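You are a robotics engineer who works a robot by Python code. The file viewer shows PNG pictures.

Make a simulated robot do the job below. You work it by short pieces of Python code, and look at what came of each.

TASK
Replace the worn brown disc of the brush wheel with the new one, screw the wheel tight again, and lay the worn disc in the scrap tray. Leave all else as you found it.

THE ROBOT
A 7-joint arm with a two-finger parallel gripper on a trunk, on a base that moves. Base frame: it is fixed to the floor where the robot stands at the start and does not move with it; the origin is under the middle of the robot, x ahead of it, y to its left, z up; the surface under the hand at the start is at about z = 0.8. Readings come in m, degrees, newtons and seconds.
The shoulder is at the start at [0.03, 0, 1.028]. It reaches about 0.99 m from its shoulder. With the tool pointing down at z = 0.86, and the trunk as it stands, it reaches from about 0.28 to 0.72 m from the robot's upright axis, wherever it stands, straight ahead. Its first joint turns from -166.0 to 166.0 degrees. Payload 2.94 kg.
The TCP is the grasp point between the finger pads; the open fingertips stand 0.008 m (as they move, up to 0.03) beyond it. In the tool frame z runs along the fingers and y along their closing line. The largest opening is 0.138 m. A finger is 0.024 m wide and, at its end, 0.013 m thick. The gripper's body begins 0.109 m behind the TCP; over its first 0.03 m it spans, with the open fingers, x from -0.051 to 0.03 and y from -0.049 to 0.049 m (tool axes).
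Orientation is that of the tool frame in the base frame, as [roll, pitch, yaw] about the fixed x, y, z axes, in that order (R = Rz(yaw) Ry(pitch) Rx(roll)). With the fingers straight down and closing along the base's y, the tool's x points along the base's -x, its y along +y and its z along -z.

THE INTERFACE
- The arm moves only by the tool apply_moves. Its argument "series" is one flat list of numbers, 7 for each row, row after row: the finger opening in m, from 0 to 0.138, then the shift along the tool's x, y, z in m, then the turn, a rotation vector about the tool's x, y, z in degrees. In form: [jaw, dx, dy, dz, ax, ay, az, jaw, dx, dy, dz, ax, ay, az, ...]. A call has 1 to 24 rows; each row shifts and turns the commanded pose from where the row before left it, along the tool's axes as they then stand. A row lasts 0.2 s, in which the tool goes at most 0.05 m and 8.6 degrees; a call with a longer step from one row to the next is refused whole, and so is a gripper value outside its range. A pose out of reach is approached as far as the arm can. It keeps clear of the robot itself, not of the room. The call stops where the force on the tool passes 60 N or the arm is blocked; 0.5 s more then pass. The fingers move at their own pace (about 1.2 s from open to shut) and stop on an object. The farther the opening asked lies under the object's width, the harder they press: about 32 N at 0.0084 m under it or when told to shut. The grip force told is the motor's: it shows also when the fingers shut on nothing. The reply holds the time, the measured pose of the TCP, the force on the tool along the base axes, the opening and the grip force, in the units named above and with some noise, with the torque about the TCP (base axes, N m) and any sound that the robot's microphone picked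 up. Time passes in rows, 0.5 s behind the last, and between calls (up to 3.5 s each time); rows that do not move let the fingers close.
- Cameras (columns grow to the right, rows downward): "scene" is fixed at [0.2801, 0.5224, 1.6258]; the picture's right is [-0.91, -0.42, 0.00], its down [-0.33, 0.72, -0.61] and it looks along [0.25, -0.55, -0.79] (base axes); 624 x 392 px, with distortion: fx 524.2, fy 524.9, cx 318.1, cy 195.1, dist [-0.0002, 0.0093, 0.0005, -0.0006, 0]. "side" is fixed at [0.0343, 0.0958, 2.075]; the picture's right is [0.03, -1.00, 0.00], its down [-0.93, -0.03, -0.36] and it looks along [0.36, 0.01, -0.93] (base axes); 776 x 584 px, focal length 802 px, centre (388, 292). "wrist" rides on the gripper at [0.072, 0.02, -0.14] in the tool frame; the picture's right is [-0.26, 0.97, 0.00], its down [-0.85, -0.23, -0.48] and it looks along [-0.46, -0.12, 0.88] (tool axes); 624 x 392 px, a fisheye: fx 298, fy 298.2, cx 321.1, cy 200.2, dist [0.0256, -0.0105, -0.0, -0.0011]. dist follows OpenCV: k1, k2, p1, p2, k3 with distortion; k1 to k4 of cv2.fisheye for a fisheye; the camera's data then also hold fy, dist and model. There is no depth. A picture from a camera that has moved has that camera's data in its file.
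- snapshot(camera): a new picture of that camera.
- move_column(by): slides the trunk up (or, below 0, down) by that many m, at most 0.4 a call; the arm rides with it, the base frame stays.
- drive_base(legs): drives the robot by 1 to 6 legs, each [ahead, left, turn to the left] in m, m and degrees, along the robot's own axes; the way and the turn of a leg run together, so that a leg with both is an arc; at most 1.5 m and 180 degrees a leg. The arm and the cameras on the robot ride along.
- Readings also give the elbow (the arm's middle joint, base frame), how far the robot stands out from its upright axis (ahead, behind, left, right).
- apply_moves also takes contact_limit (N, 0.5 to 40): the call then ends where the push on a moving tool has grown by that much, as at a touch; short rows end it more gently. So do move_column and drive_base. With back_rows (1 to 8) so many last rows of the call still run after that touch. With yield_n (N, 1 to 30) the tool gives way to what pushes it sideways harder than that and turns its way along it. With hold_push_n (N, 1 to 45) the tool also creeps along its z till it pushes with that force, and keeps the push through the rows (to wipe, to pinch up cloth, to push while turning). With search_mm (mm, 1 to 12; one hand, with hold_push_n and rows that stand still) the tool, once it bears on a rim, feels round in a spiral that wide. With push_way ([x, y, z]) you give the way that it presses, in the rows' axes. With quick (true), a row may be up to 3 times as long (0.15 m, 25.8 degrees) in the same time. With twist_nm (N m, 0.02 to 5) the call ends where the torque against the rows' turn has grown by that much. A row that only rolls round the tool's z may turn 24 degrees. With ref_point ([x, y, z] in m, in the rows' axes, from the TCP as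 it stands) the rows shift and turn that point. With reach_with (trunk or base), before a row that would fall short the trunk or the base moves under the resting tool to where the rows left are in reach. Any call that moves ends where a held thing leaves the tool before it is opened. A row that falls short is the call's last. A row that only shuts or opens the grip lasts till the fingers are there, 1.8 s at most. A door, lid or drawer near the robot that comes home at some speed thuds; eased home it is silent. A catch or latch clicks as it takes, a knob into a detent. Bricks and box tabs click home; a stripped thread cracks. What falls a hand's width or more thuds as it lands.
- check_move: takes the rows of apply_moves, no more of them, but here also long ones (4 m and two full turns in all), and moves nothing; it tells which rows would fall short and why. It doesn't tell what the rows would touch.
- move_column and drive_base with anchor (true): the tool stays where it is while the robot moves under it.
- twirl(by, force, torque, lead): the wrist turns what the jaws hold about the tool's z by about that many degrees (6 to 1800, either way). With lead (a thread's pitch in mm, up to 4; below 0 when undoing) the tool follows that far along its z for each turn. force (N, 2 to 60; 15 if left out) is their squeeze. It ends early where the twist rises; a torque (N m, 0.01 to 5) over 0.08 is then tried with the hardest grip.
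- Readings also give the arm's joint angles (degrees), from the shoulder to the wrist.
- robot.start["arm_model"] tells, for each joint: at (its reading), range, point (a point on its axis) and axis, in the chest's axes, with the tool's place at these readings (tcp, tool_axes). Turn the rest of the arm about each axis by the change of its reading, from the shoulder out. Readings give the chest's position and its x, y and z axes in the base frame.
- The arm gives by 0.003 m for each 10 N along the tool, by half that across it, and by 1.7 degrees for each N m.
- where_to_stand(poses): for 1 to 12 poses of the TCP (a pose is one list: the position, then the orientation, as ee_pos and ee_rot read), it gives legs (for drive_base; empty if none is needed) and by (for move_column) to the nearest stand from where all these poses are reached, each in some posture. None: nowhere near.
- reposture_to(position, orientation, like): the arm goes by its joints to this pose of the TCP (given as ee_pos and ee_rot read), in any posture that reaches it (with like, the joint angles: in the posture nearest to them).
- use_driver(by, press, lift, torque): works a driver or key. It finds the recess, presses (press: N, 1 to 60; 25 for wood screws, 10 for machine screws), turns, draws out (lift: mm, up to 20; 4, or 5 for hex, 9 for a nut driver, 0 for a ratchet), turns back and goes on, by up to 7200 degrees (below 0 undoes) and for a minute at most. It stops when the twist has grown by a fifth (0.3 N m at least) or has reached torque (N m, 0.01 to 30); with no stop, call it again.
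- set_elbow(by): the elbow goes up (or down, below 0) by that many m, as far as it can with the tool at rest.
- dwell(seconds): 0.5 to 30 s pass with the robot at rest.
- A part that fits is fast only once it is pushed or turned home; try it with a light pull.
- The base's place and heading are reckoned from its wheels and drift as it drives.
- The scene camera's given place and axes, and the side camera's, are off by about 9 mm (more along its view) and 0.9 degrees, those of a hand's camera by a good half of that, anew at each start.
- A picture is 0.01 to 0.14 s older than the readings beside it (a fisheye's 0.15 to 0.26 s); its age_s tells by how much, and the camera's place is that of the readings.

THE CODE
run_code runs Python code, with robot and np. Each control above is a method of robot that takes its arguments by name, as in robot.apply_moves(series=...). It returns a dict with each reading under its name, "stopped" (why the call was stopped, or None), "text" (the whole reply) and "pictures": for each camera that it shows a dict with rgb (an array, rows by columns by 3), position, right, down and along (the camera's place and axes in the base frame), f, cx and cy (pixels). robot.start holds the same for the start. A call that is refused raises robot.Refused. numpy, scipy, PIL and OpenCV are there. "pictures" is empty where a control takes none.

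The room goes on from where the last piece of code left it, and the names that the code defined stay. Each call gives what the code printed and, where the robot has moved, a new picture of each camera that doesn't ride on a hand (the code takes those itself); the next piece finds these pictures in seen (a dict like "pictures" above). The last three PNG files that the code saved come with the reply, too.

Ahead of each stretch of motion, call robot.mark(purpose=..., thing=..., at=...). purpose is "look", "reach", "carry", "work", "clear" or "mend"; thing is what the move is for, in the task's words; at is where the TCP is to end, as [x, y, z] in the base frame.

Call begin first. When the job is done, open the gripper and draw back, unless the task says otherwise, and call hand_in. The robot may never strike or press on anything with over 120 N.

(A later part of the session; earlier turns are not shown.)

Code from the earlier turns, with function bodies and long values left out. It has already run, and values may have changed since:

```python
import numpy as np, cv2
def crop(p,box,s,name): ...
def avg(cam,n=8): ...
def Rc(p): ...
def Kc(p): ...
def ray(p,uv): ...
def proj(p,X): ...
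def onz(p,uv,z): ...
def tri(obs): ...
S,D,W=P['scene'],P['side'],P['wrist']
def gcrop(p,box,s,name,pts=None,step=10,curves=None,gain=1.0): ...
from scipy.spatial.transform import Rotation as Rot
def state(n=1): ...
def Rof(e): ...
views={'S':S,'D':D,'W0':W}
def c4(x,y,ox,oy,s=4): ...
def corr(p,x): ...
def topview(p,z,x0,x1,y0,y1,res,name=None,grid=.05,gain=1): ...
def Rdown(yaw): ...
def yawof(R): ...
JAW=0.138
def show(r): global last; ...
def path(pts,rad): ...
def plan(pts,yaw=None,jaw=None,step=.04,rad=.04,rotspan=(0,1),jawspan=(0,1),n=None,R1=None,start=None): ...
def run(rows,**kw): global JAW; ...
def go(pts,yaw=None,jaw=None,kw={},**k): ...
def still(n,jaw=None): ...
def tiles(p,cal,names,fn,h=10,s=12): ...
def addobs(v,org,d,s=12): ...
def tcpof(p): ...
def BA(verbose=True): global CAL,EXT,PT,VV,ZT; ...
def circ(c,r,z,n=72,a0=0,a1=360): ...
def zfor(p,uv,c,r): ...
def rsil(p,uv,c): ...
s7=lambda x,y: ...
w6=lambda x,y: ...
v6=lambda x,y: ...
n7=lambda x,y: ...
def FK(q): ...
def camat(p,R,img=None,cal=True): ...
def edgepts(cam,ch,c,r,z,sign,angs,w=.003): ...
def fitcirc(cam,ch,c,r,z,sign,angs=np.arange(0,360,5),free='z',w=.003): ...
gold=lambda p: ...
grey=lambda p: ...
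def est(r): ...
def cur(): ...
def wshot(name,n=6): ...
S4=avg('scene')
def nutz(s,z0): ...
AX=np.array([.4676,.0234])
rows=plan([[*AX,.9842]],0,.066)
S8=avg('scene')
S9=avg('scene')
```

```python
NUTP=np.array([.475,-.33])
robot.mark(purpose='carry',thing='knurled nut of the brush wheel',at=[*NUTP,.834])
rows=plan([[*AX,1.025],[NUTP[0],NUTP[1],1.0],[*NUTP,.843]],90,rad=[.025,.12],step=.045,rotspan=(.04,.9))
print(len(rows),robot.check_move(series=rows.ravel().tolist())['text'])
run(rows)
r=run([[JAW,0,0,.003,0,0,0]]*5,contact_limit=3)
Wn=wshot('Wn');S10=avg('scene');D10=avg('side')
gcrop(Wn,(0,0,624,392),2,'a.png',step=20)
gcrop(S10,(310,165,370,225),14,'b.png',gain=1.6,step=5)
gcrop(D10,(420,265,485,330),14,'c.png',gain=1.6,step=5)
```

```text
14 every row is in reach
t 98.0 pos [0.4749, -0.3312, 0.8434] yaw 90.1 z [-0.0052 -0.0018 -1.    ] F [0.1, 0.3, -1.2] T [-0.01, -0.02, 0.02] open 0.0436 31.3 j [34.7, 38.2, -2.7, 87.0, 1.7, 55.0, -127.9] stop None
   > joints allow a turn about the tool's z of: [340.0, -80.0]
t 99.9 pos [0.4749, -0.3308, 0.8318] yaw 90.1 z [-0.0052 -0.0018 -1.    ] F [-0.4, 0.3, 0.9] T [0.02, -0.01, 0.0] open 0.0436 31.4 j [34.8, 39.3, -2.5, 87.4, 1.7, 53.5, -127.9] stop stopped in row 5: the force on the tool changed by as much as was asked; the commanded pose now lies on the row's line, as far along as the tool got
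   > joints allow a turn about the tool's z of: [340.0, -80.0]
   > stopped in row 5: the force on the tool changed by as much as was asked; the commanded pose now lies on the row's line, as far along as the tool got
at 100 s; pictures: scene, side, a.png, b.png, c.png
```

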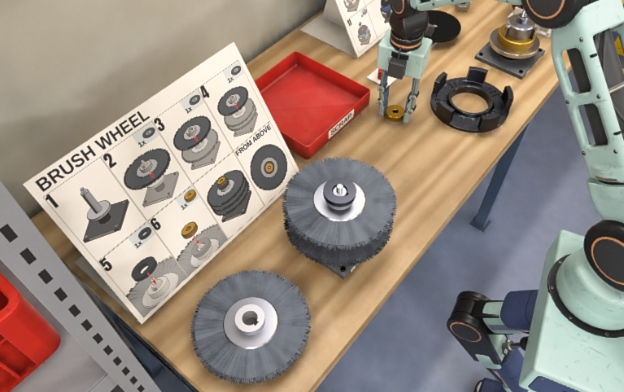

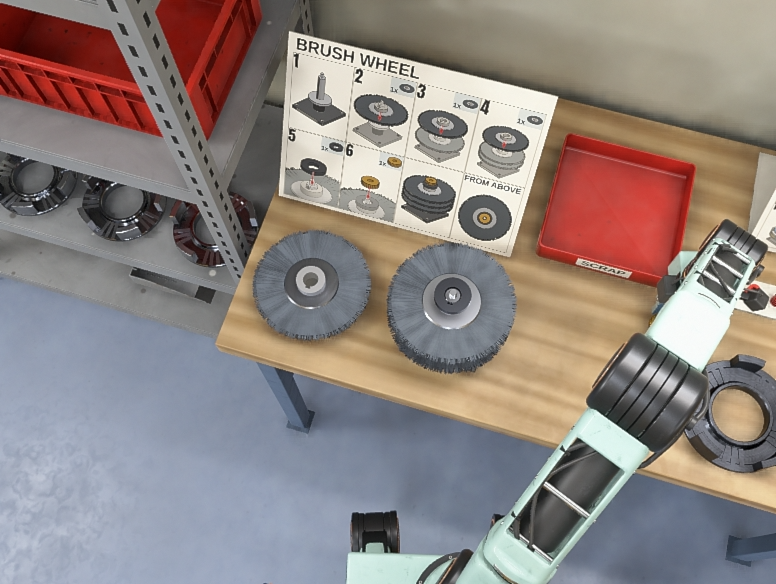

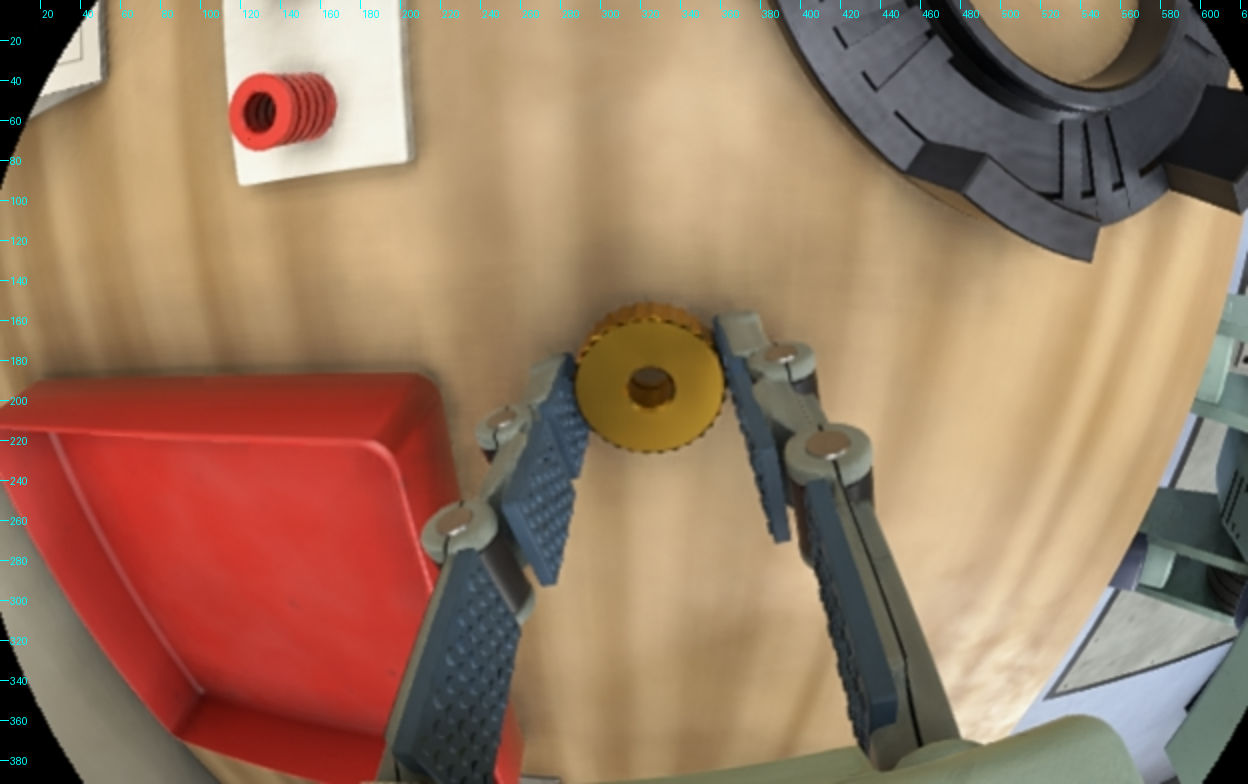

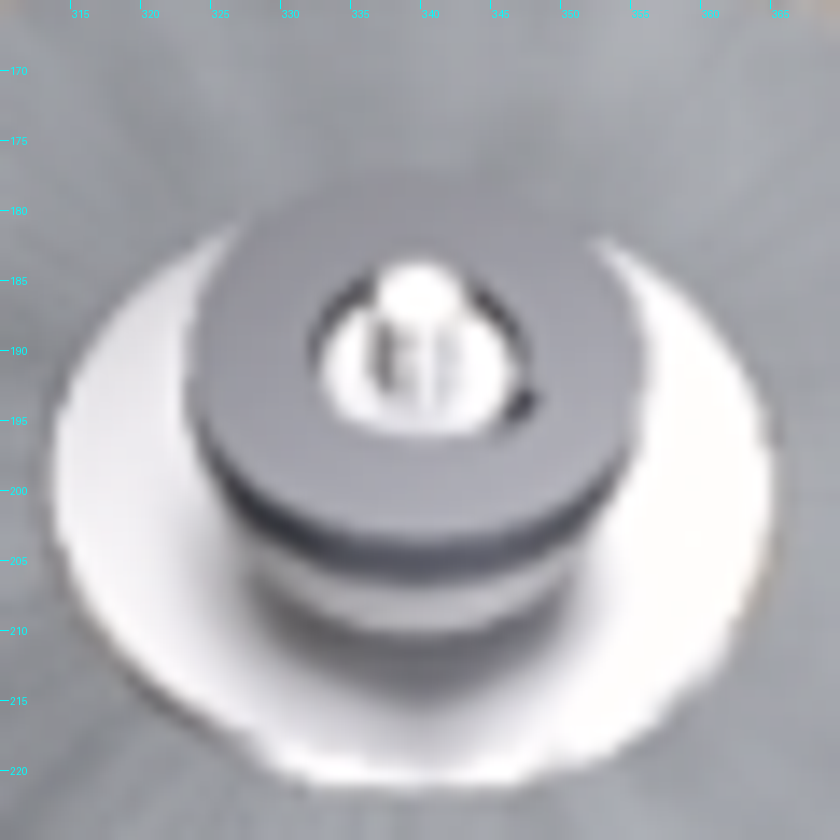

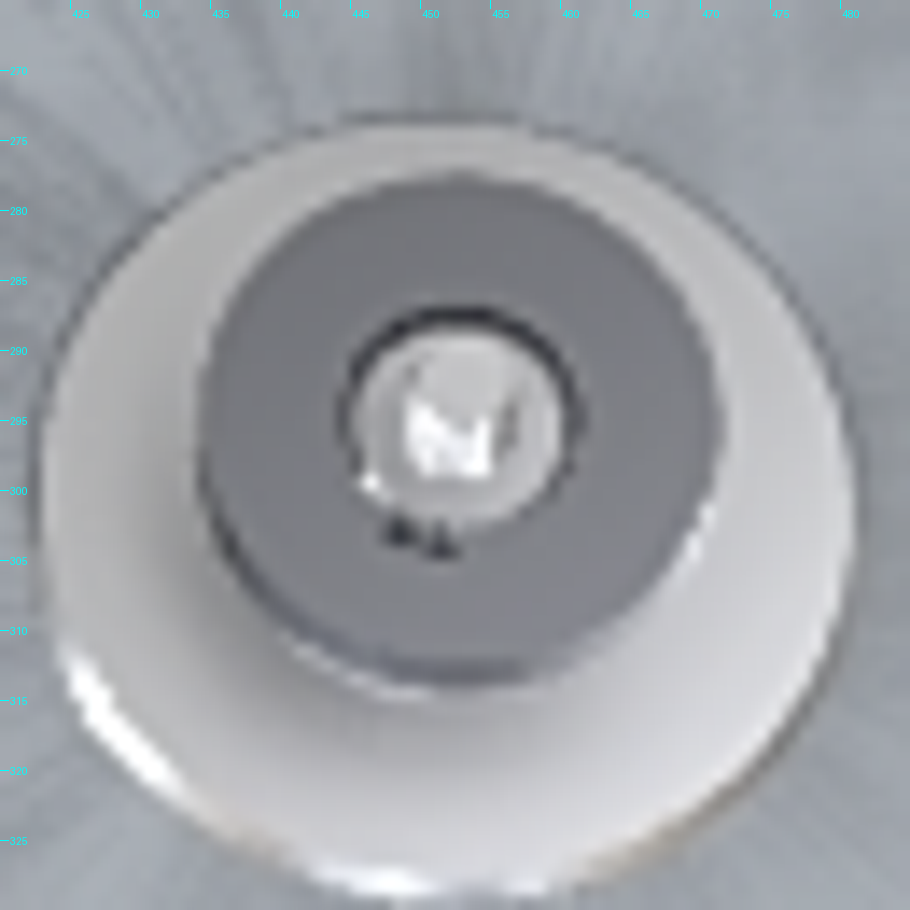

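```python
NUTPOSE=cur();print(NUTPOSE[0])
robot.mark(purpose='clear',thing='knurled nut of the brush wheel',at=[*NUTP,.832])
run(still(1,.072))
Wn2=wshot('Wn2')
robot.mark(purpose='reach',thing='black washer of the brush wheel',at=[*AX,.9635])
p=cur()[0]
go([[p[0],p[1],1.02],[*AX,1.025],[*AX,.9635]],90,.072,rad=[.12,.035],step=.045)
W11=wshot('W11');S11=avg('scene');print(cur())
h=fitcirc(W11,grey(W11),AX,.028,.9435,1,75+np.r_[np.arange(-110,110,3)],free='r');print(h[:4])
gcrop(W11,(250,110,400,250),8,'a.png',gain=1.4)
gcrop(S11,(300,150,380,230),10,'b.png',gain=1.4,step=5)
topview(W11,.9435,AX[0]-.035,AX[0]+.035,AX[1]-.035,AX[1]+.035,.00007,'c.png',grid=0,gain=1.4);
```

```text
[ 0.4751 -0.3309  0.8309]
t 100.6 pos [0.4749, -0.3308, 0.8318] yaw 90.1 z [-0.0052 -0.0018 -1.    ] F [-0.3, -0.3, -0.5] T [0.0, -0.01, -0.01] open 0.0716 0.0 j [34.8, 39.3, -2.5, 87.4, 1.7, 53.5, -127.9] stop None
   > mean force: [0.18, 0.14, 0.02]
   > joints allow a turn about the tool's z of: [340.0, -80.0]
t 104.0 pos [0.4662, 0.0236, 0.9637] yaw 90.1 z [-0.      0.0035 -1.    ] F [0.2, 0.5, -0.6] T [0.02, 0.0, -0.03] open 0.0716 0.0 j [6.3, 12.8, 10.9, 105.8, -2.5, 61.5, -84.5] stop None
   > joints allow a turn about the tool's z of: [270.0, -90.0]
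(array([0.4661, 0.0247, 0.9629]), array([[ 0.0011, -1.    ,  0.0012],
       [-1.    , -0.0011,  0.0036],
       [-0.0036, -0.0012, -1.    ]]))
(array([0.4669, 0.0222]), np.float64(0.027727525870300297), 0.9435, np.float64(7.952840038050017e-05))
at 104 s; pictures: scene, side, a.png, b.png, c.png
```

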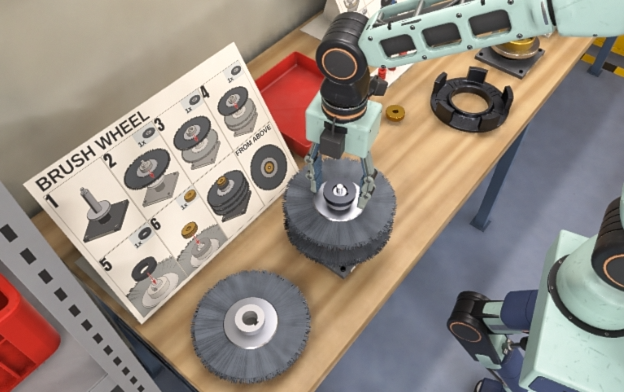

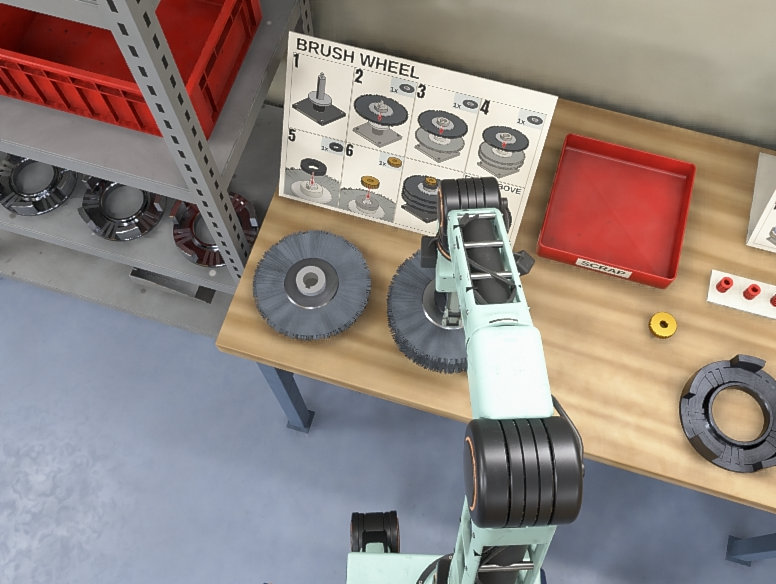

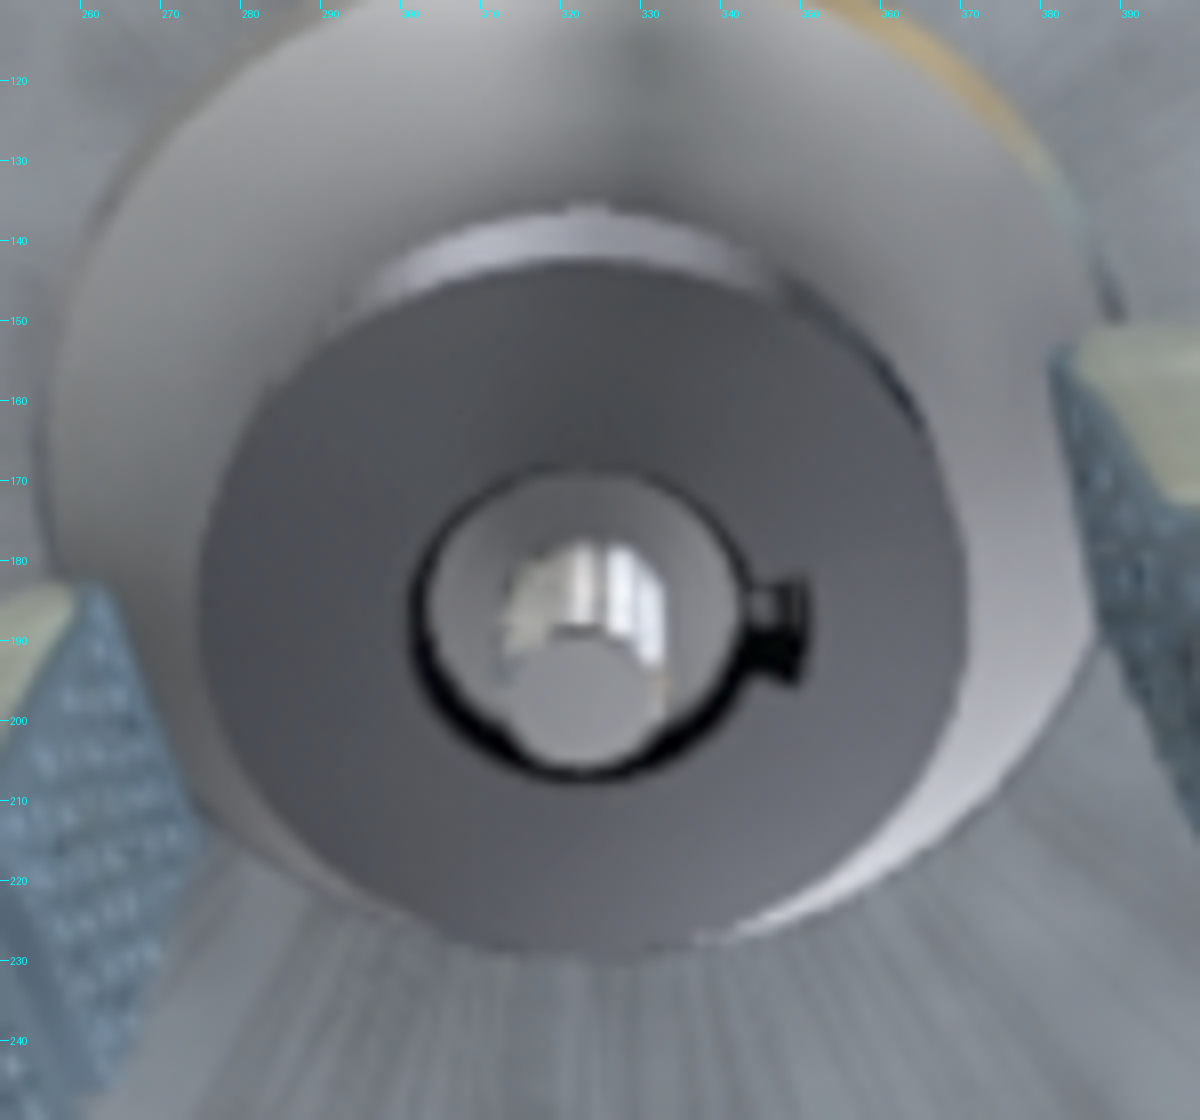

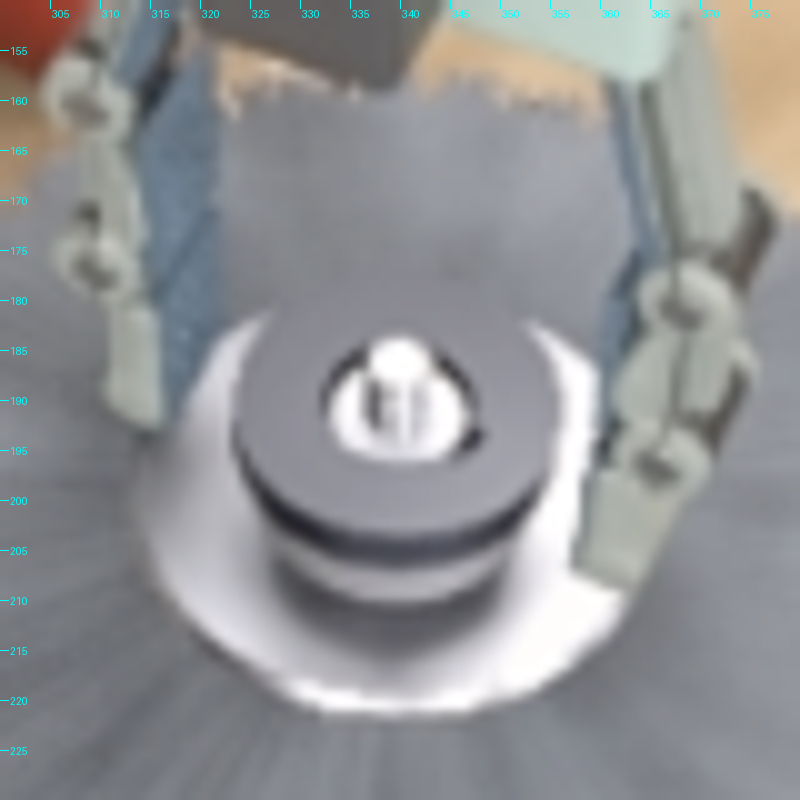

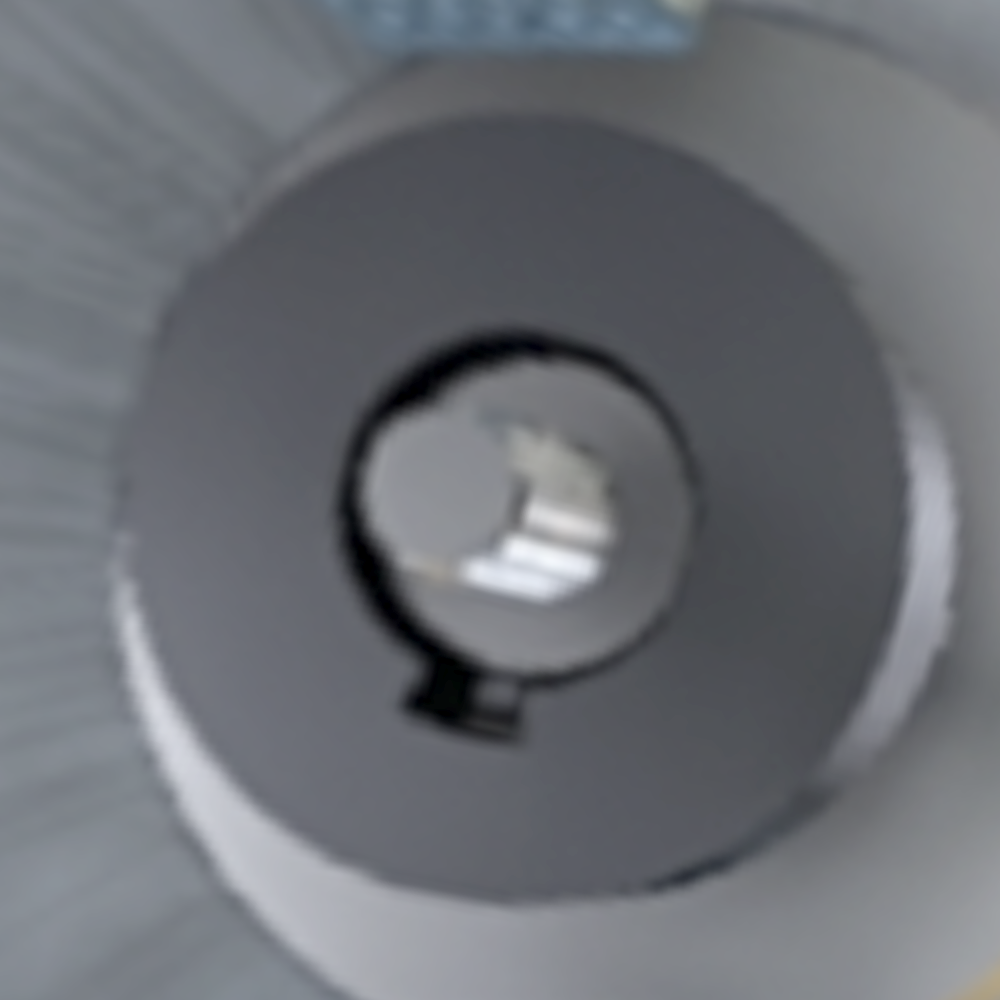

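```python
p=cur()[0]
rows=plan([[h[0][0],h[0][1],.9635]],90,.064)
run(np.vstack([rows,still(2,.047)]))
W12=wshot('W12');WASH_ON=cur();print(WASH_ON[0])
robot.mark(purpose='carry',thing='black washer of the brush wheel',at=[.515,-.14,.831])
r=run([[JAW,0,0,-.004,0,0,0]]*3,contact_limit=8)
W13=wshot('W13')
gcrop(np.hstack([views[v]['rgb'][115:245,255:395] for v in ('W12','W13')]),(0,0,280,130),5,'a.png',gain=1.5,step=0)
```

```text
t 105.3 pos [0.468, 0.0219, 0.964] yaw 90.1 z [ 0.0052 -0.0035 -1.    ] F [-0.8, -0.3, -0.2] T [0.02, 0.0, -0.03] open 0.0556 27.7 j [6.4, 12.8, 10.8, 105.6, -3.0, 61.5, -84.5] stop None
   > mean force: [-1.04, 0.06, 0.88]
   > joints allow a turn about the tool's z of: [270.0, -90.0]
[0.4678 0.0218 0.9637]
t 106.3 pos [0.4678, 0.0216, 0.9764] yaw 90.1 z [ 0.007  -0.0035 -1.    ] F [-0.5, 0.0, -2.2] T [0.02, -0.01, -0.02] open 0.0556 27.8 j [6.4, 12.1, 10.8, 104.5, -2.8, 63.3, -84.7] stop None
   > joints allow a turn about the tool's z of: [260.0, -90.0]
at 106 s; pictures: scene, side, a.png
```

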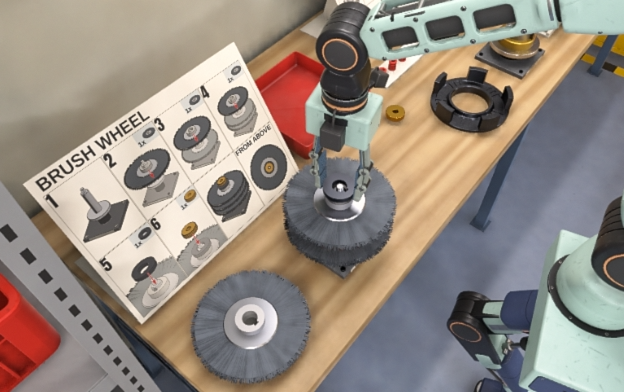

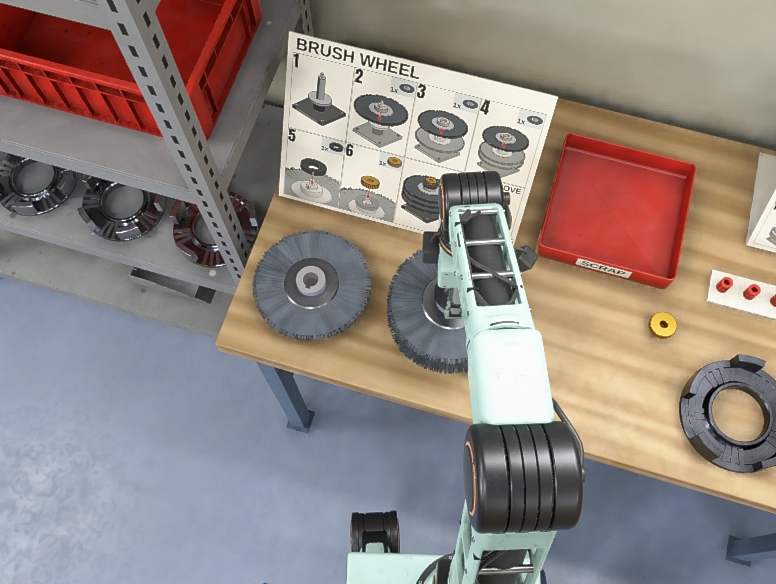

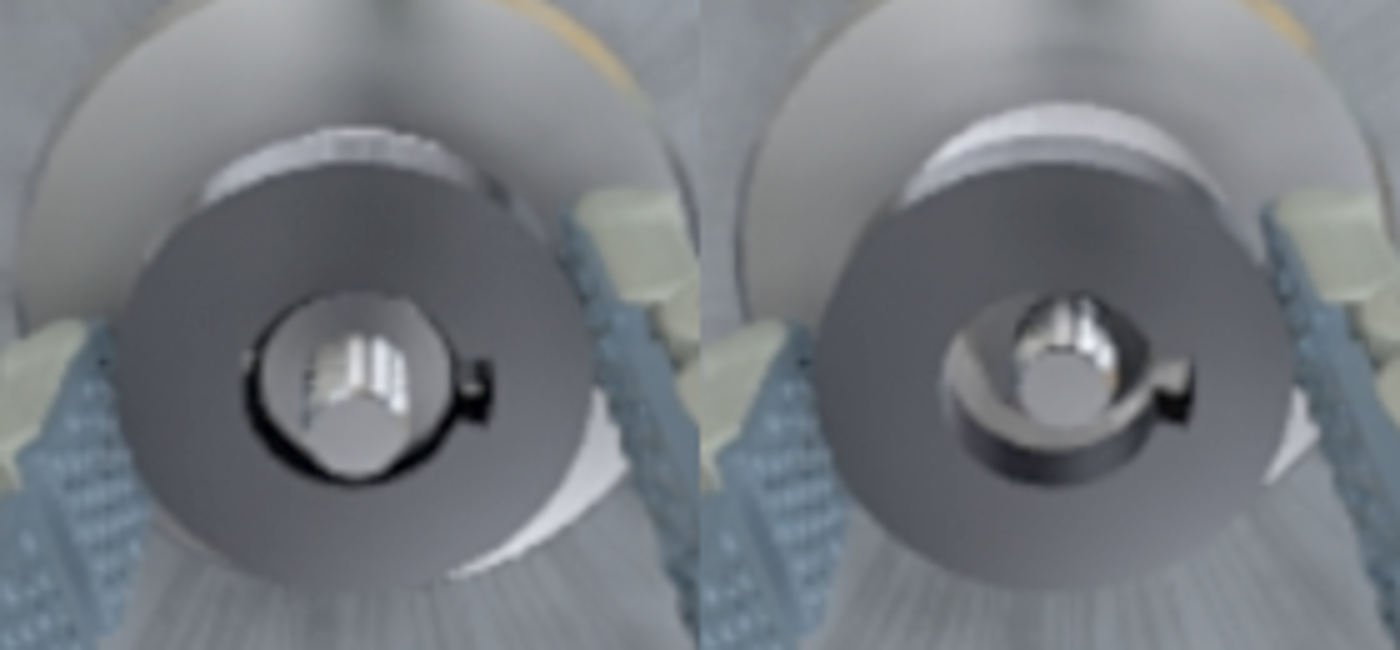

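```python
CMD=[cur()[0]+[-.0004,.0004,0],Rot.from_rotvec([-.002,-.002,0]).as_matrix()@Rdown(90.05)];print(CMD[1][:,2])
_plan=plan
def plan(pts,yaw=None,jaw=None,**k):
    k.setdefault('start',(CMD[0].copy(),CMD[1].copy()));return _plan(pts,yaw,jaw,**k)
def integ(rows,start=None):
    p,R=CMD if start is None else start;out=[p]
    for w in rows: p=p+R@w[1:4];R=R@Rot.from_rotvec(w[4:7],degrees=True).as_matrix();out.append(p)
    return p,R,np.array(out)
def run(rows,**kw):
    global JAW,CMD
    rows=np.array(rows,float)
    for i in range(0,len(rows),24):
        part=rows[i:i+24];p,R,tr=integ(part)
        r=show(robot.apply_moves(series=[float(v) for v in part.ravel()],**kw));JAW=float(part[-1,0])
        m,Rm=cur();L=np.linalg.norm(np.diff(tr,axis=0),axis=1).sum()
        if r['stopped'] or 'hold_push_n' in kw or 'yield_n' in kw:
            dense=np.vstack([np.linspace(a,b,40) for a,b in zip(tr[:-1],tr[1:])]);p=dense[np.linalg.norm(dense-m,axis=1).argmin()]
            if 'hold_push_n' in kw or 'yield_n' in kw: p=m
            if np.abs(part[:,6]).sum()>1: R=Rot.from_euler('z',yawof(Rm)-yawof(R),degrees=True).as_matrix()@R
        elif L>.05:
            p=p+.35*(m-p);R=R@Rot.from_rotvec(.2*Rot.from_matrix(R.T@Rm).as_rotvec()).as_matrix()
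        CMD=[p,R];print('      est',m,'cmd',p,R[:,2])
        if r['stopped']: break
    return r
def vert(dz,n,jaw=None):
    return np.array([[JAW if jaw is None else jaw,*(CMD[1].T@[0,0,dz/n]),0,0,0]]*n)
WASHP=np.array([.515,-.145])
p=CMD[0]
go([[p[0],p[1],1.02],[*WASHP,1.0],[*WASHP,.839]],90,rad=[.025,.05],step=.045)
r=run(vert(-.015,5),contact_limit=3)
Ww=wshot('Ww');WASHPOSE=cur()
gcrop(Ww,(0,0,624,392),2,'a.png',step=20)
S14=avg('scene');D14=avg('side')
gcrop(S14,(310,165,370,225),14,'b.png',gain=.8,step=5)
gcrop(D14,(420,265,485,330),14,'c.png',gain=1.,step=5)
```

```text
[ 0.002 -0.002 -1.   ]
t 108.9 pos [0.5147, -0.145, 0.8414] yaw 89.6 z [ 0.0017 -0.     -1.    ] F [-0.1, 0.5, -1.1] T [-0.02, -0.01, 0.02] open 0.0556 26.7 j [19.9, 31.7, 4.2, 99.2, -2.8, 49.1, -104.1] stop None
   > joints allow a turn about the tool's z of: [320.0, -110.0]
      est [ 0.5145 -0.1449  0.8409] cmd [ 0.5148 -0.145   0.8397] [ 0.0004  0.0001 -1.    ]
t 110.5 pos [0.5145, -0.1457, 0.829] yaw 89.6 z [ 0. -0. -1.] F [0.3, -0.6, -0.1] T [0.01, 0.04, 0.01] open 0.0556 27.4 j [19.9, 32.9, 4.2, 99.4, -3.0, 47.7, -104.0] stop stopped in row 5: the force on the tool changed by as much as was asked; the commanded pose now lies on the row's line, as far along as the tool got
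   > joints allow a turn about the tool's z of: [320.0, -110.0]
   > stopped in row 5: the force on the tool changed by as much as was asked; the commanded pose now lies on the row's line, as far along as the tool got
      est [ 0.515  -0.1455  0.829 ] cmd [ 0.5148 -0.145   0.829 ] [ 0.0004  0.0001 -1.    ]
at 110 s; pictures: scene, side, a.png, b.png, c.png
```

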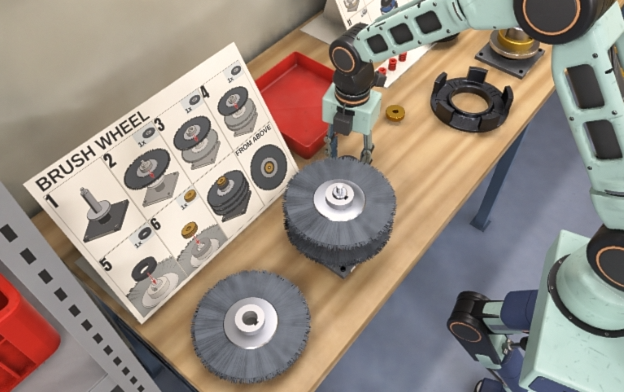

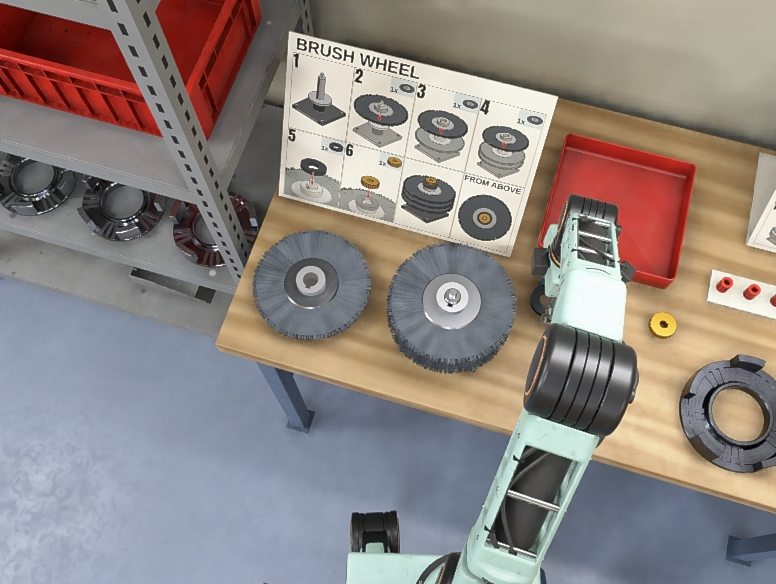

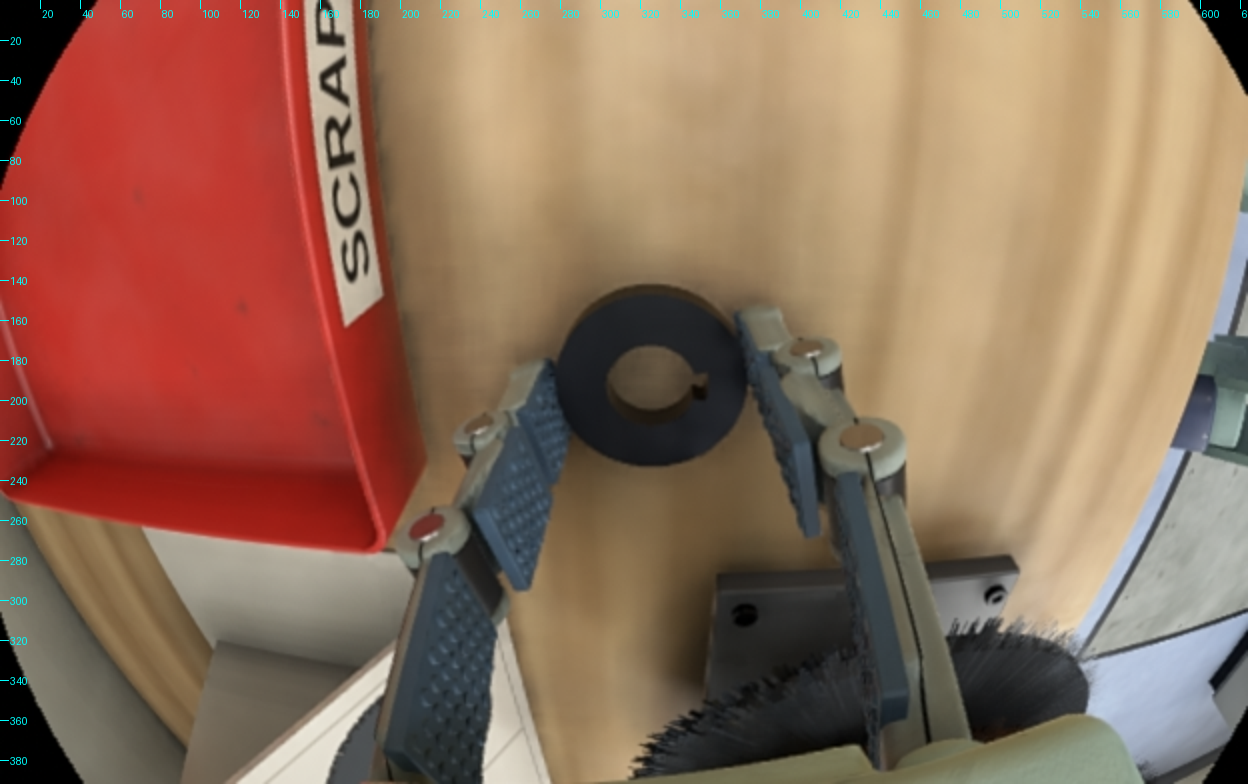

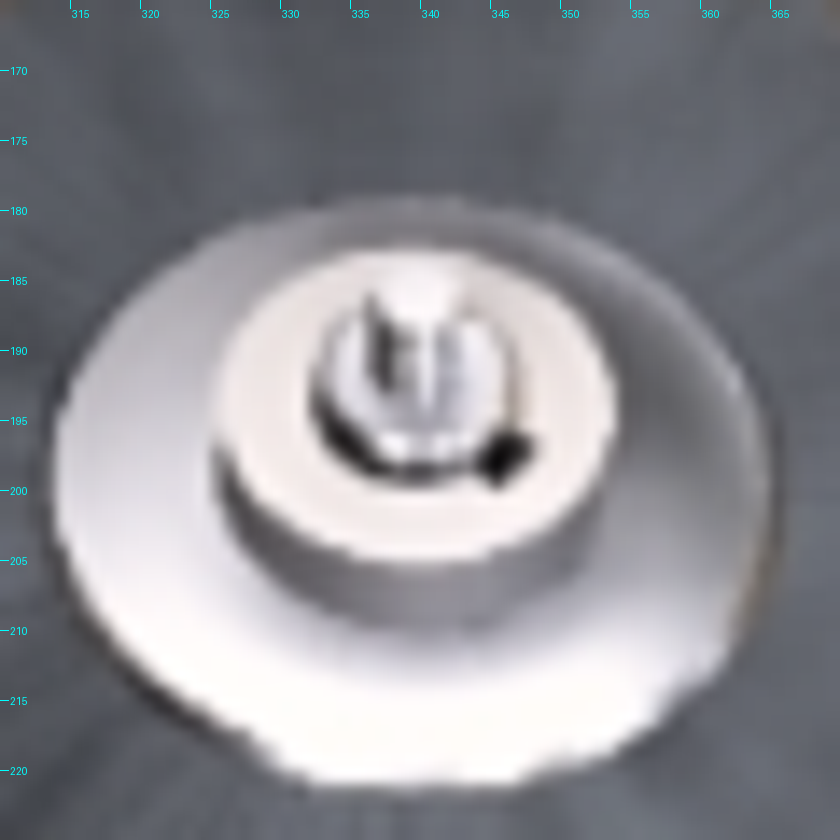

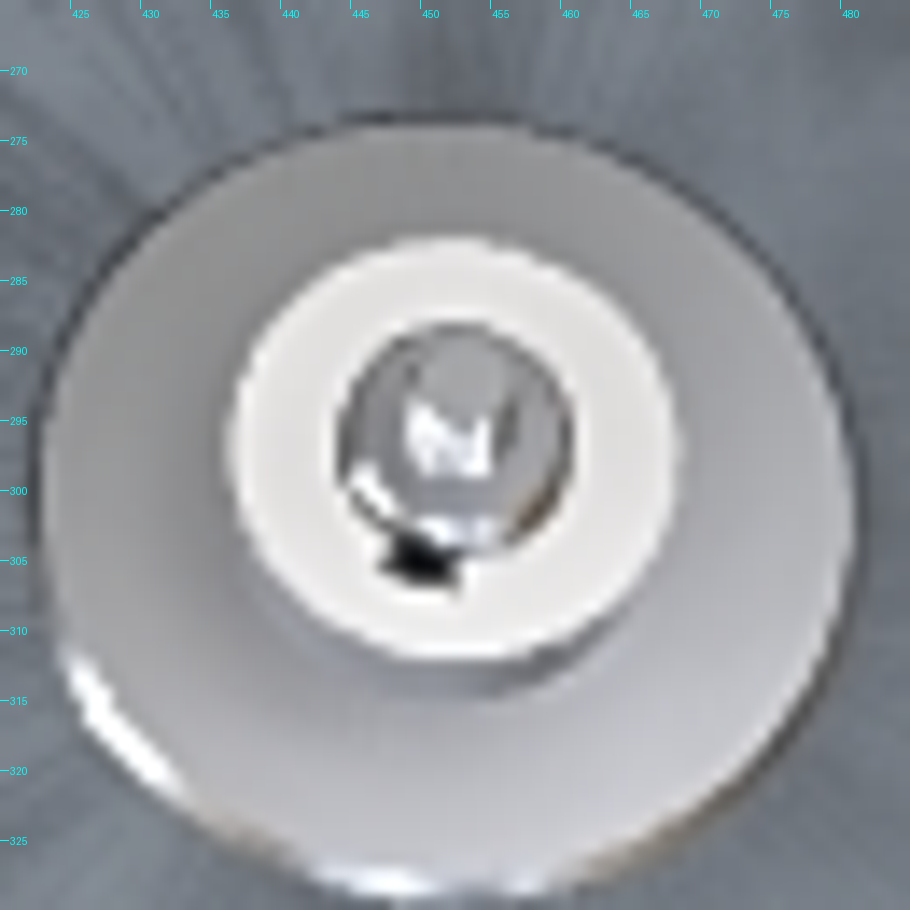

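```python
robot.mark(purpose='clear',thing='black washer of the brush wheel',at=[*WASHP,.829])
WASHCMD=[CMD[0].copy(),CMD[1].copy()]
run(still(1,.068))
Ww2=wshot('Ww2')
AX=np.array([.4673,.0228])
robot.mark(purpose='reach',thing='top grey disc of the brush wheel',at=[*AX,.9515])
p=CMD[0]
go([[p[0],p[1],1.015],[*AX,1.015],[*AX,.9515]],90,.068,rad=[.05,.025],step=.045)
W15=wshot('W15');S15=avg('scene');print(cur())
h=fitcirc(W15,grey(W15),AX,.024,.934,0,75+np.r_[np.arange(-110,110,3)],free='r');print(h[:4])
gcrop(W15,(250,110,400,250),8,'a.png',gain=1.2,curves=[h[4]])
gcrop(S15,(300,150,380,230),10,'b.png',gain=1.,step=5)
topview(W15,.934,AX[0]-.035,AX[0]+.035,AX[1]-.035,AX[1]+.035,.00007,'c.png',grid=0,gain=1.2);
```

```text
t 111.0 pos [0.5145, -0.1457, 0.8289] yaw 89.6 z [ 0. -0. -1.] F [0.8, 0.4, 0.1] T [-0.01, -0.02, -0.05] open 0.0681 0.1 j [19.9, 33.0, 4.2, 99.4, -3.0, 47.8, -104.0] stop None
   > mean force: [-0.02, 0.1, -0.05]
   > joints allow a turn about the tool's z of: [320.0, -110.0]
      est [ 0.5145 -0.1453  0.8284] cmd [ 0.5148 -0.145   0.829 ] [ 0.0004  0.0001 -1.    ]
t 113.8 pos [0.4665, 0.0236, 0.9518] yaw 89.6 z [ 0. -0. -1.] F [-0.1, -0.4, 0.6] T [0.0, 0.01, -0.01] open 0.0681 0.1 j [7.2, 13.9, 11.7, 106.5, -3.2, 60.0, -83.8] stop None
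   > joints allow a turn about the tool's z of: [270.0, -90.0]
      est [0.4669 0.0228 0.951 ] cmd [0.4671 0.0228 0.9513] [-0.0001  0.     -1.    ]
(array([0.4669, 0.0228, 0.951 ]), array([[-0.0072, -1.    , -0.0007],
       [-1.    ,  0.0072,  0.0002],
       [-0.0002,  0.0007, -1.    ]]))
(array([0.4668, 0.0226]), np.float64(0.02395396272221907), 0.934, np.float64(6.143003298158915e-05))
at 114 s; pictures: scene, side, a.png, b.png, c.png
```

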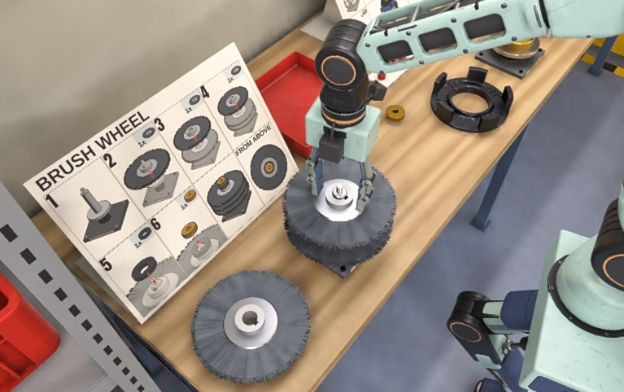

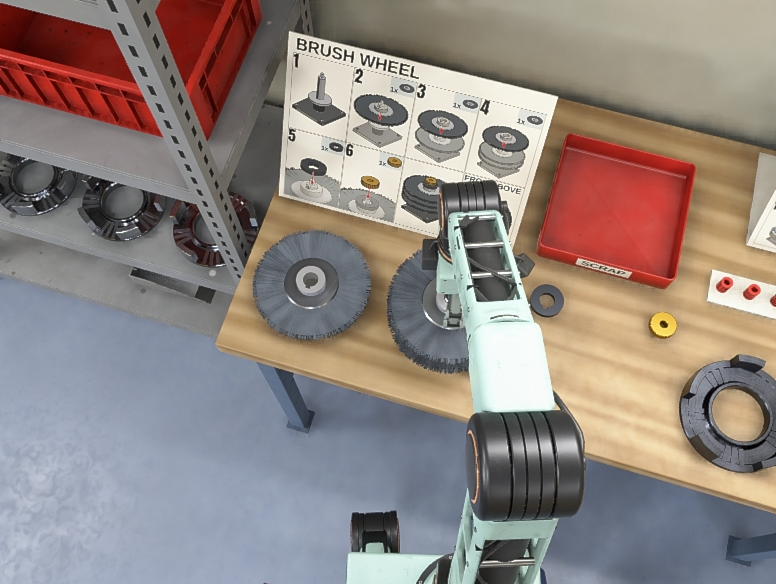

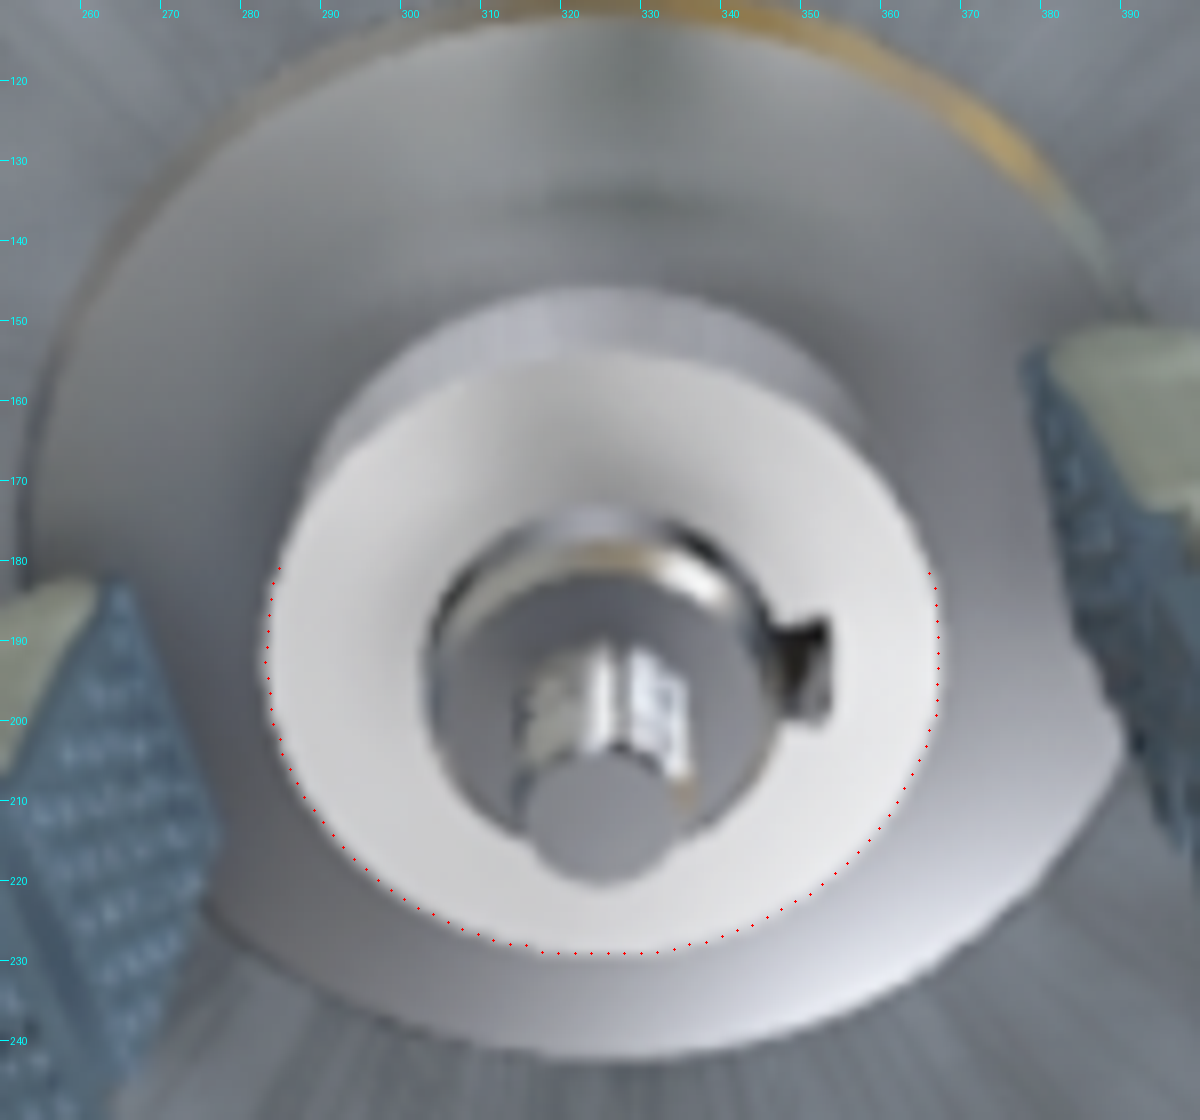

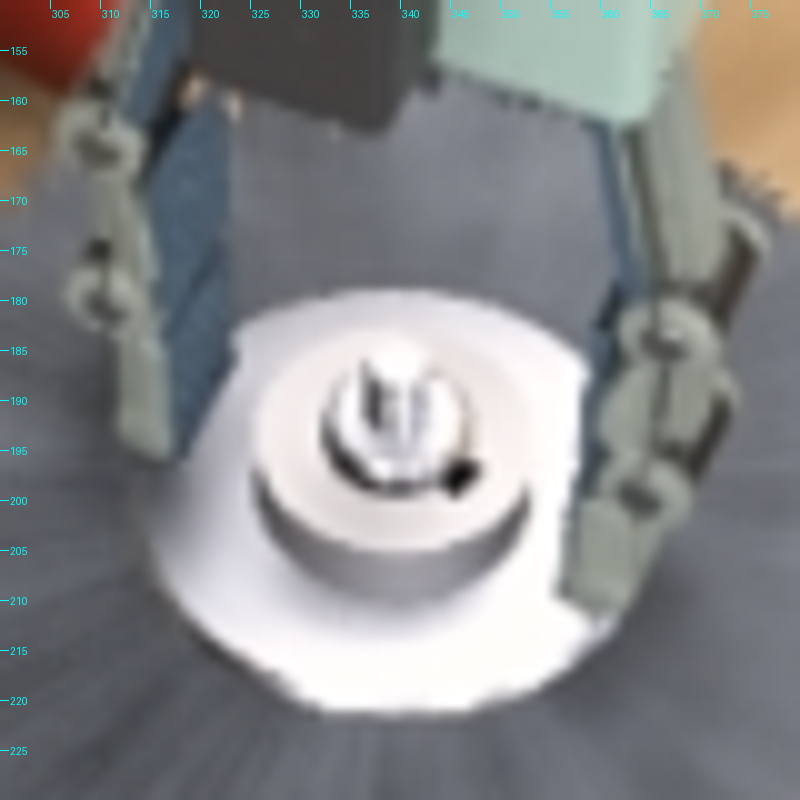

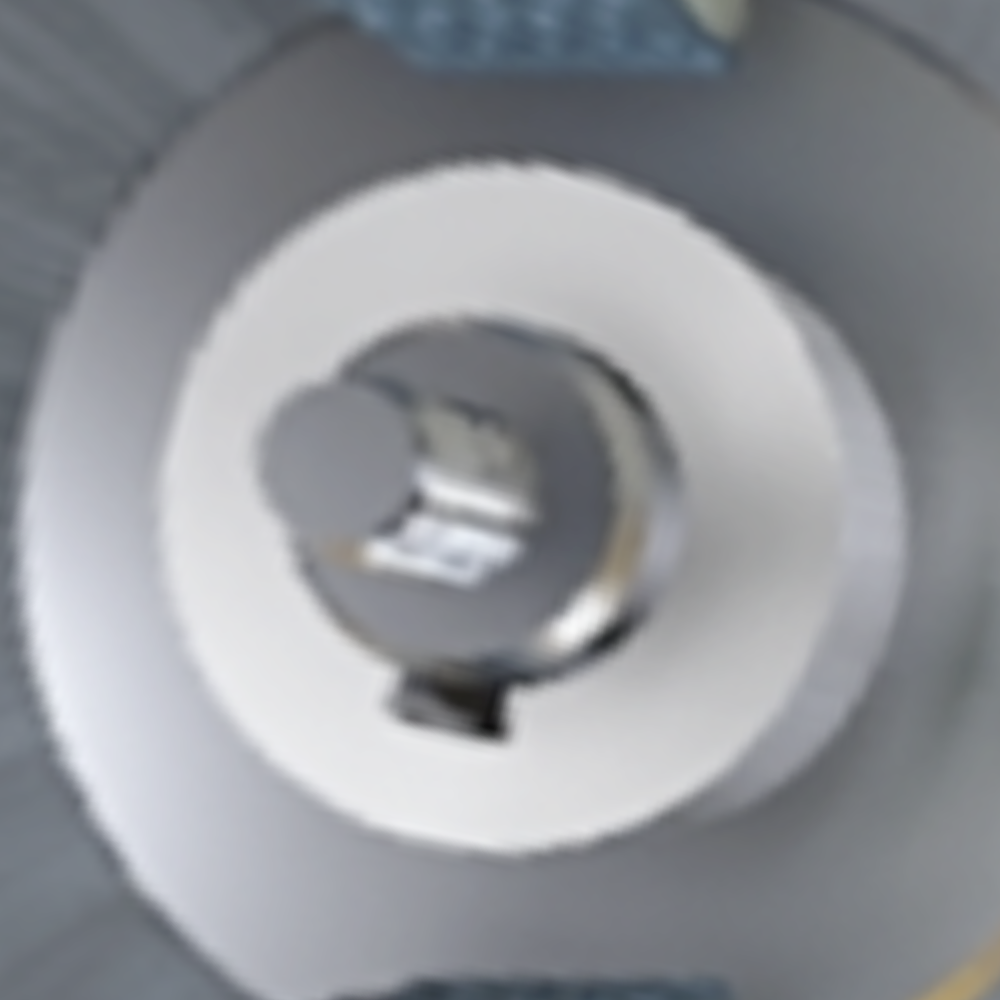

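```python
run(still(1,.038))
W16=wshot('W16');TOP_ON=cur();TOPCMD=[CMD[0].copy(),CMD[1].copy()]
DISCP=np.array([.383,-.213])
robot.mark(purpose='carry',thing='top grey disc of the brush wheel',at=[*DISCP,.854])
r=run(vert(-.05,10),contact_limit=15)
W17=wshot('W17');S17=avg('scene')
gcrop(np.hstack([views[v]['rgb'][115:245,255:395] for v in ('W16','W17')]),(0,0,280,130),5,'a.png',gain=1.2,step=0)
gcrop(S17,(270,120,410,290),6,'b.png',gain=1.2)
```

```text
t 114.6 pos [0.4663, 0.0236, 0.9519] yaw 89.6 z [ 0. -0. -1.] F [-0.7, 0.3, 0.4] T [-0.05, -0.01, -0.04] open 0.0474 28.7 j [7.2, 13.8, 11.7, 106.5, -3.2, 59.9, -83.8] stop None
   > mean force: [-0.53, -0.15, 0.15]
   > joints allow a turn about the tool's z of: [270.0, -90.0]
      est [0.4672 0.0228 0.9515] cmd [0.4671 0.0228 0.9513] [-0.0001  0.     -1.    ]
t 115.7 pos [0.4664, 0.0236, 0.9517] yaw 89.6 z [ 0. -0. -1.] F [-2.0, -0.4, 2.7] T [-0.03, -0.04, 0.01] open 0.0474 28.1 j [7.2, 13.9, 11.8, 106.5, -3.2, 60.0, -83.8] stop stopped in row 3: the force on the tool changed by as much as was asked; the commanded pose now lies on the row's line, as far along as the tool got
   > joints allow a turn about the tool's z of: [270.0, -90.0]
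   > stopped in row 3: the force on the tool changed by as much as was asked; the commanded pose now lies on the row's line, as far along as the tool got
      est [0.4668 0.0233 0.9509] cmd [0.4671 0.0228 0.9509] [-0.0001  0.     -1.    ]
at 116 s; pictures: scene, side, a.png, b.png
```

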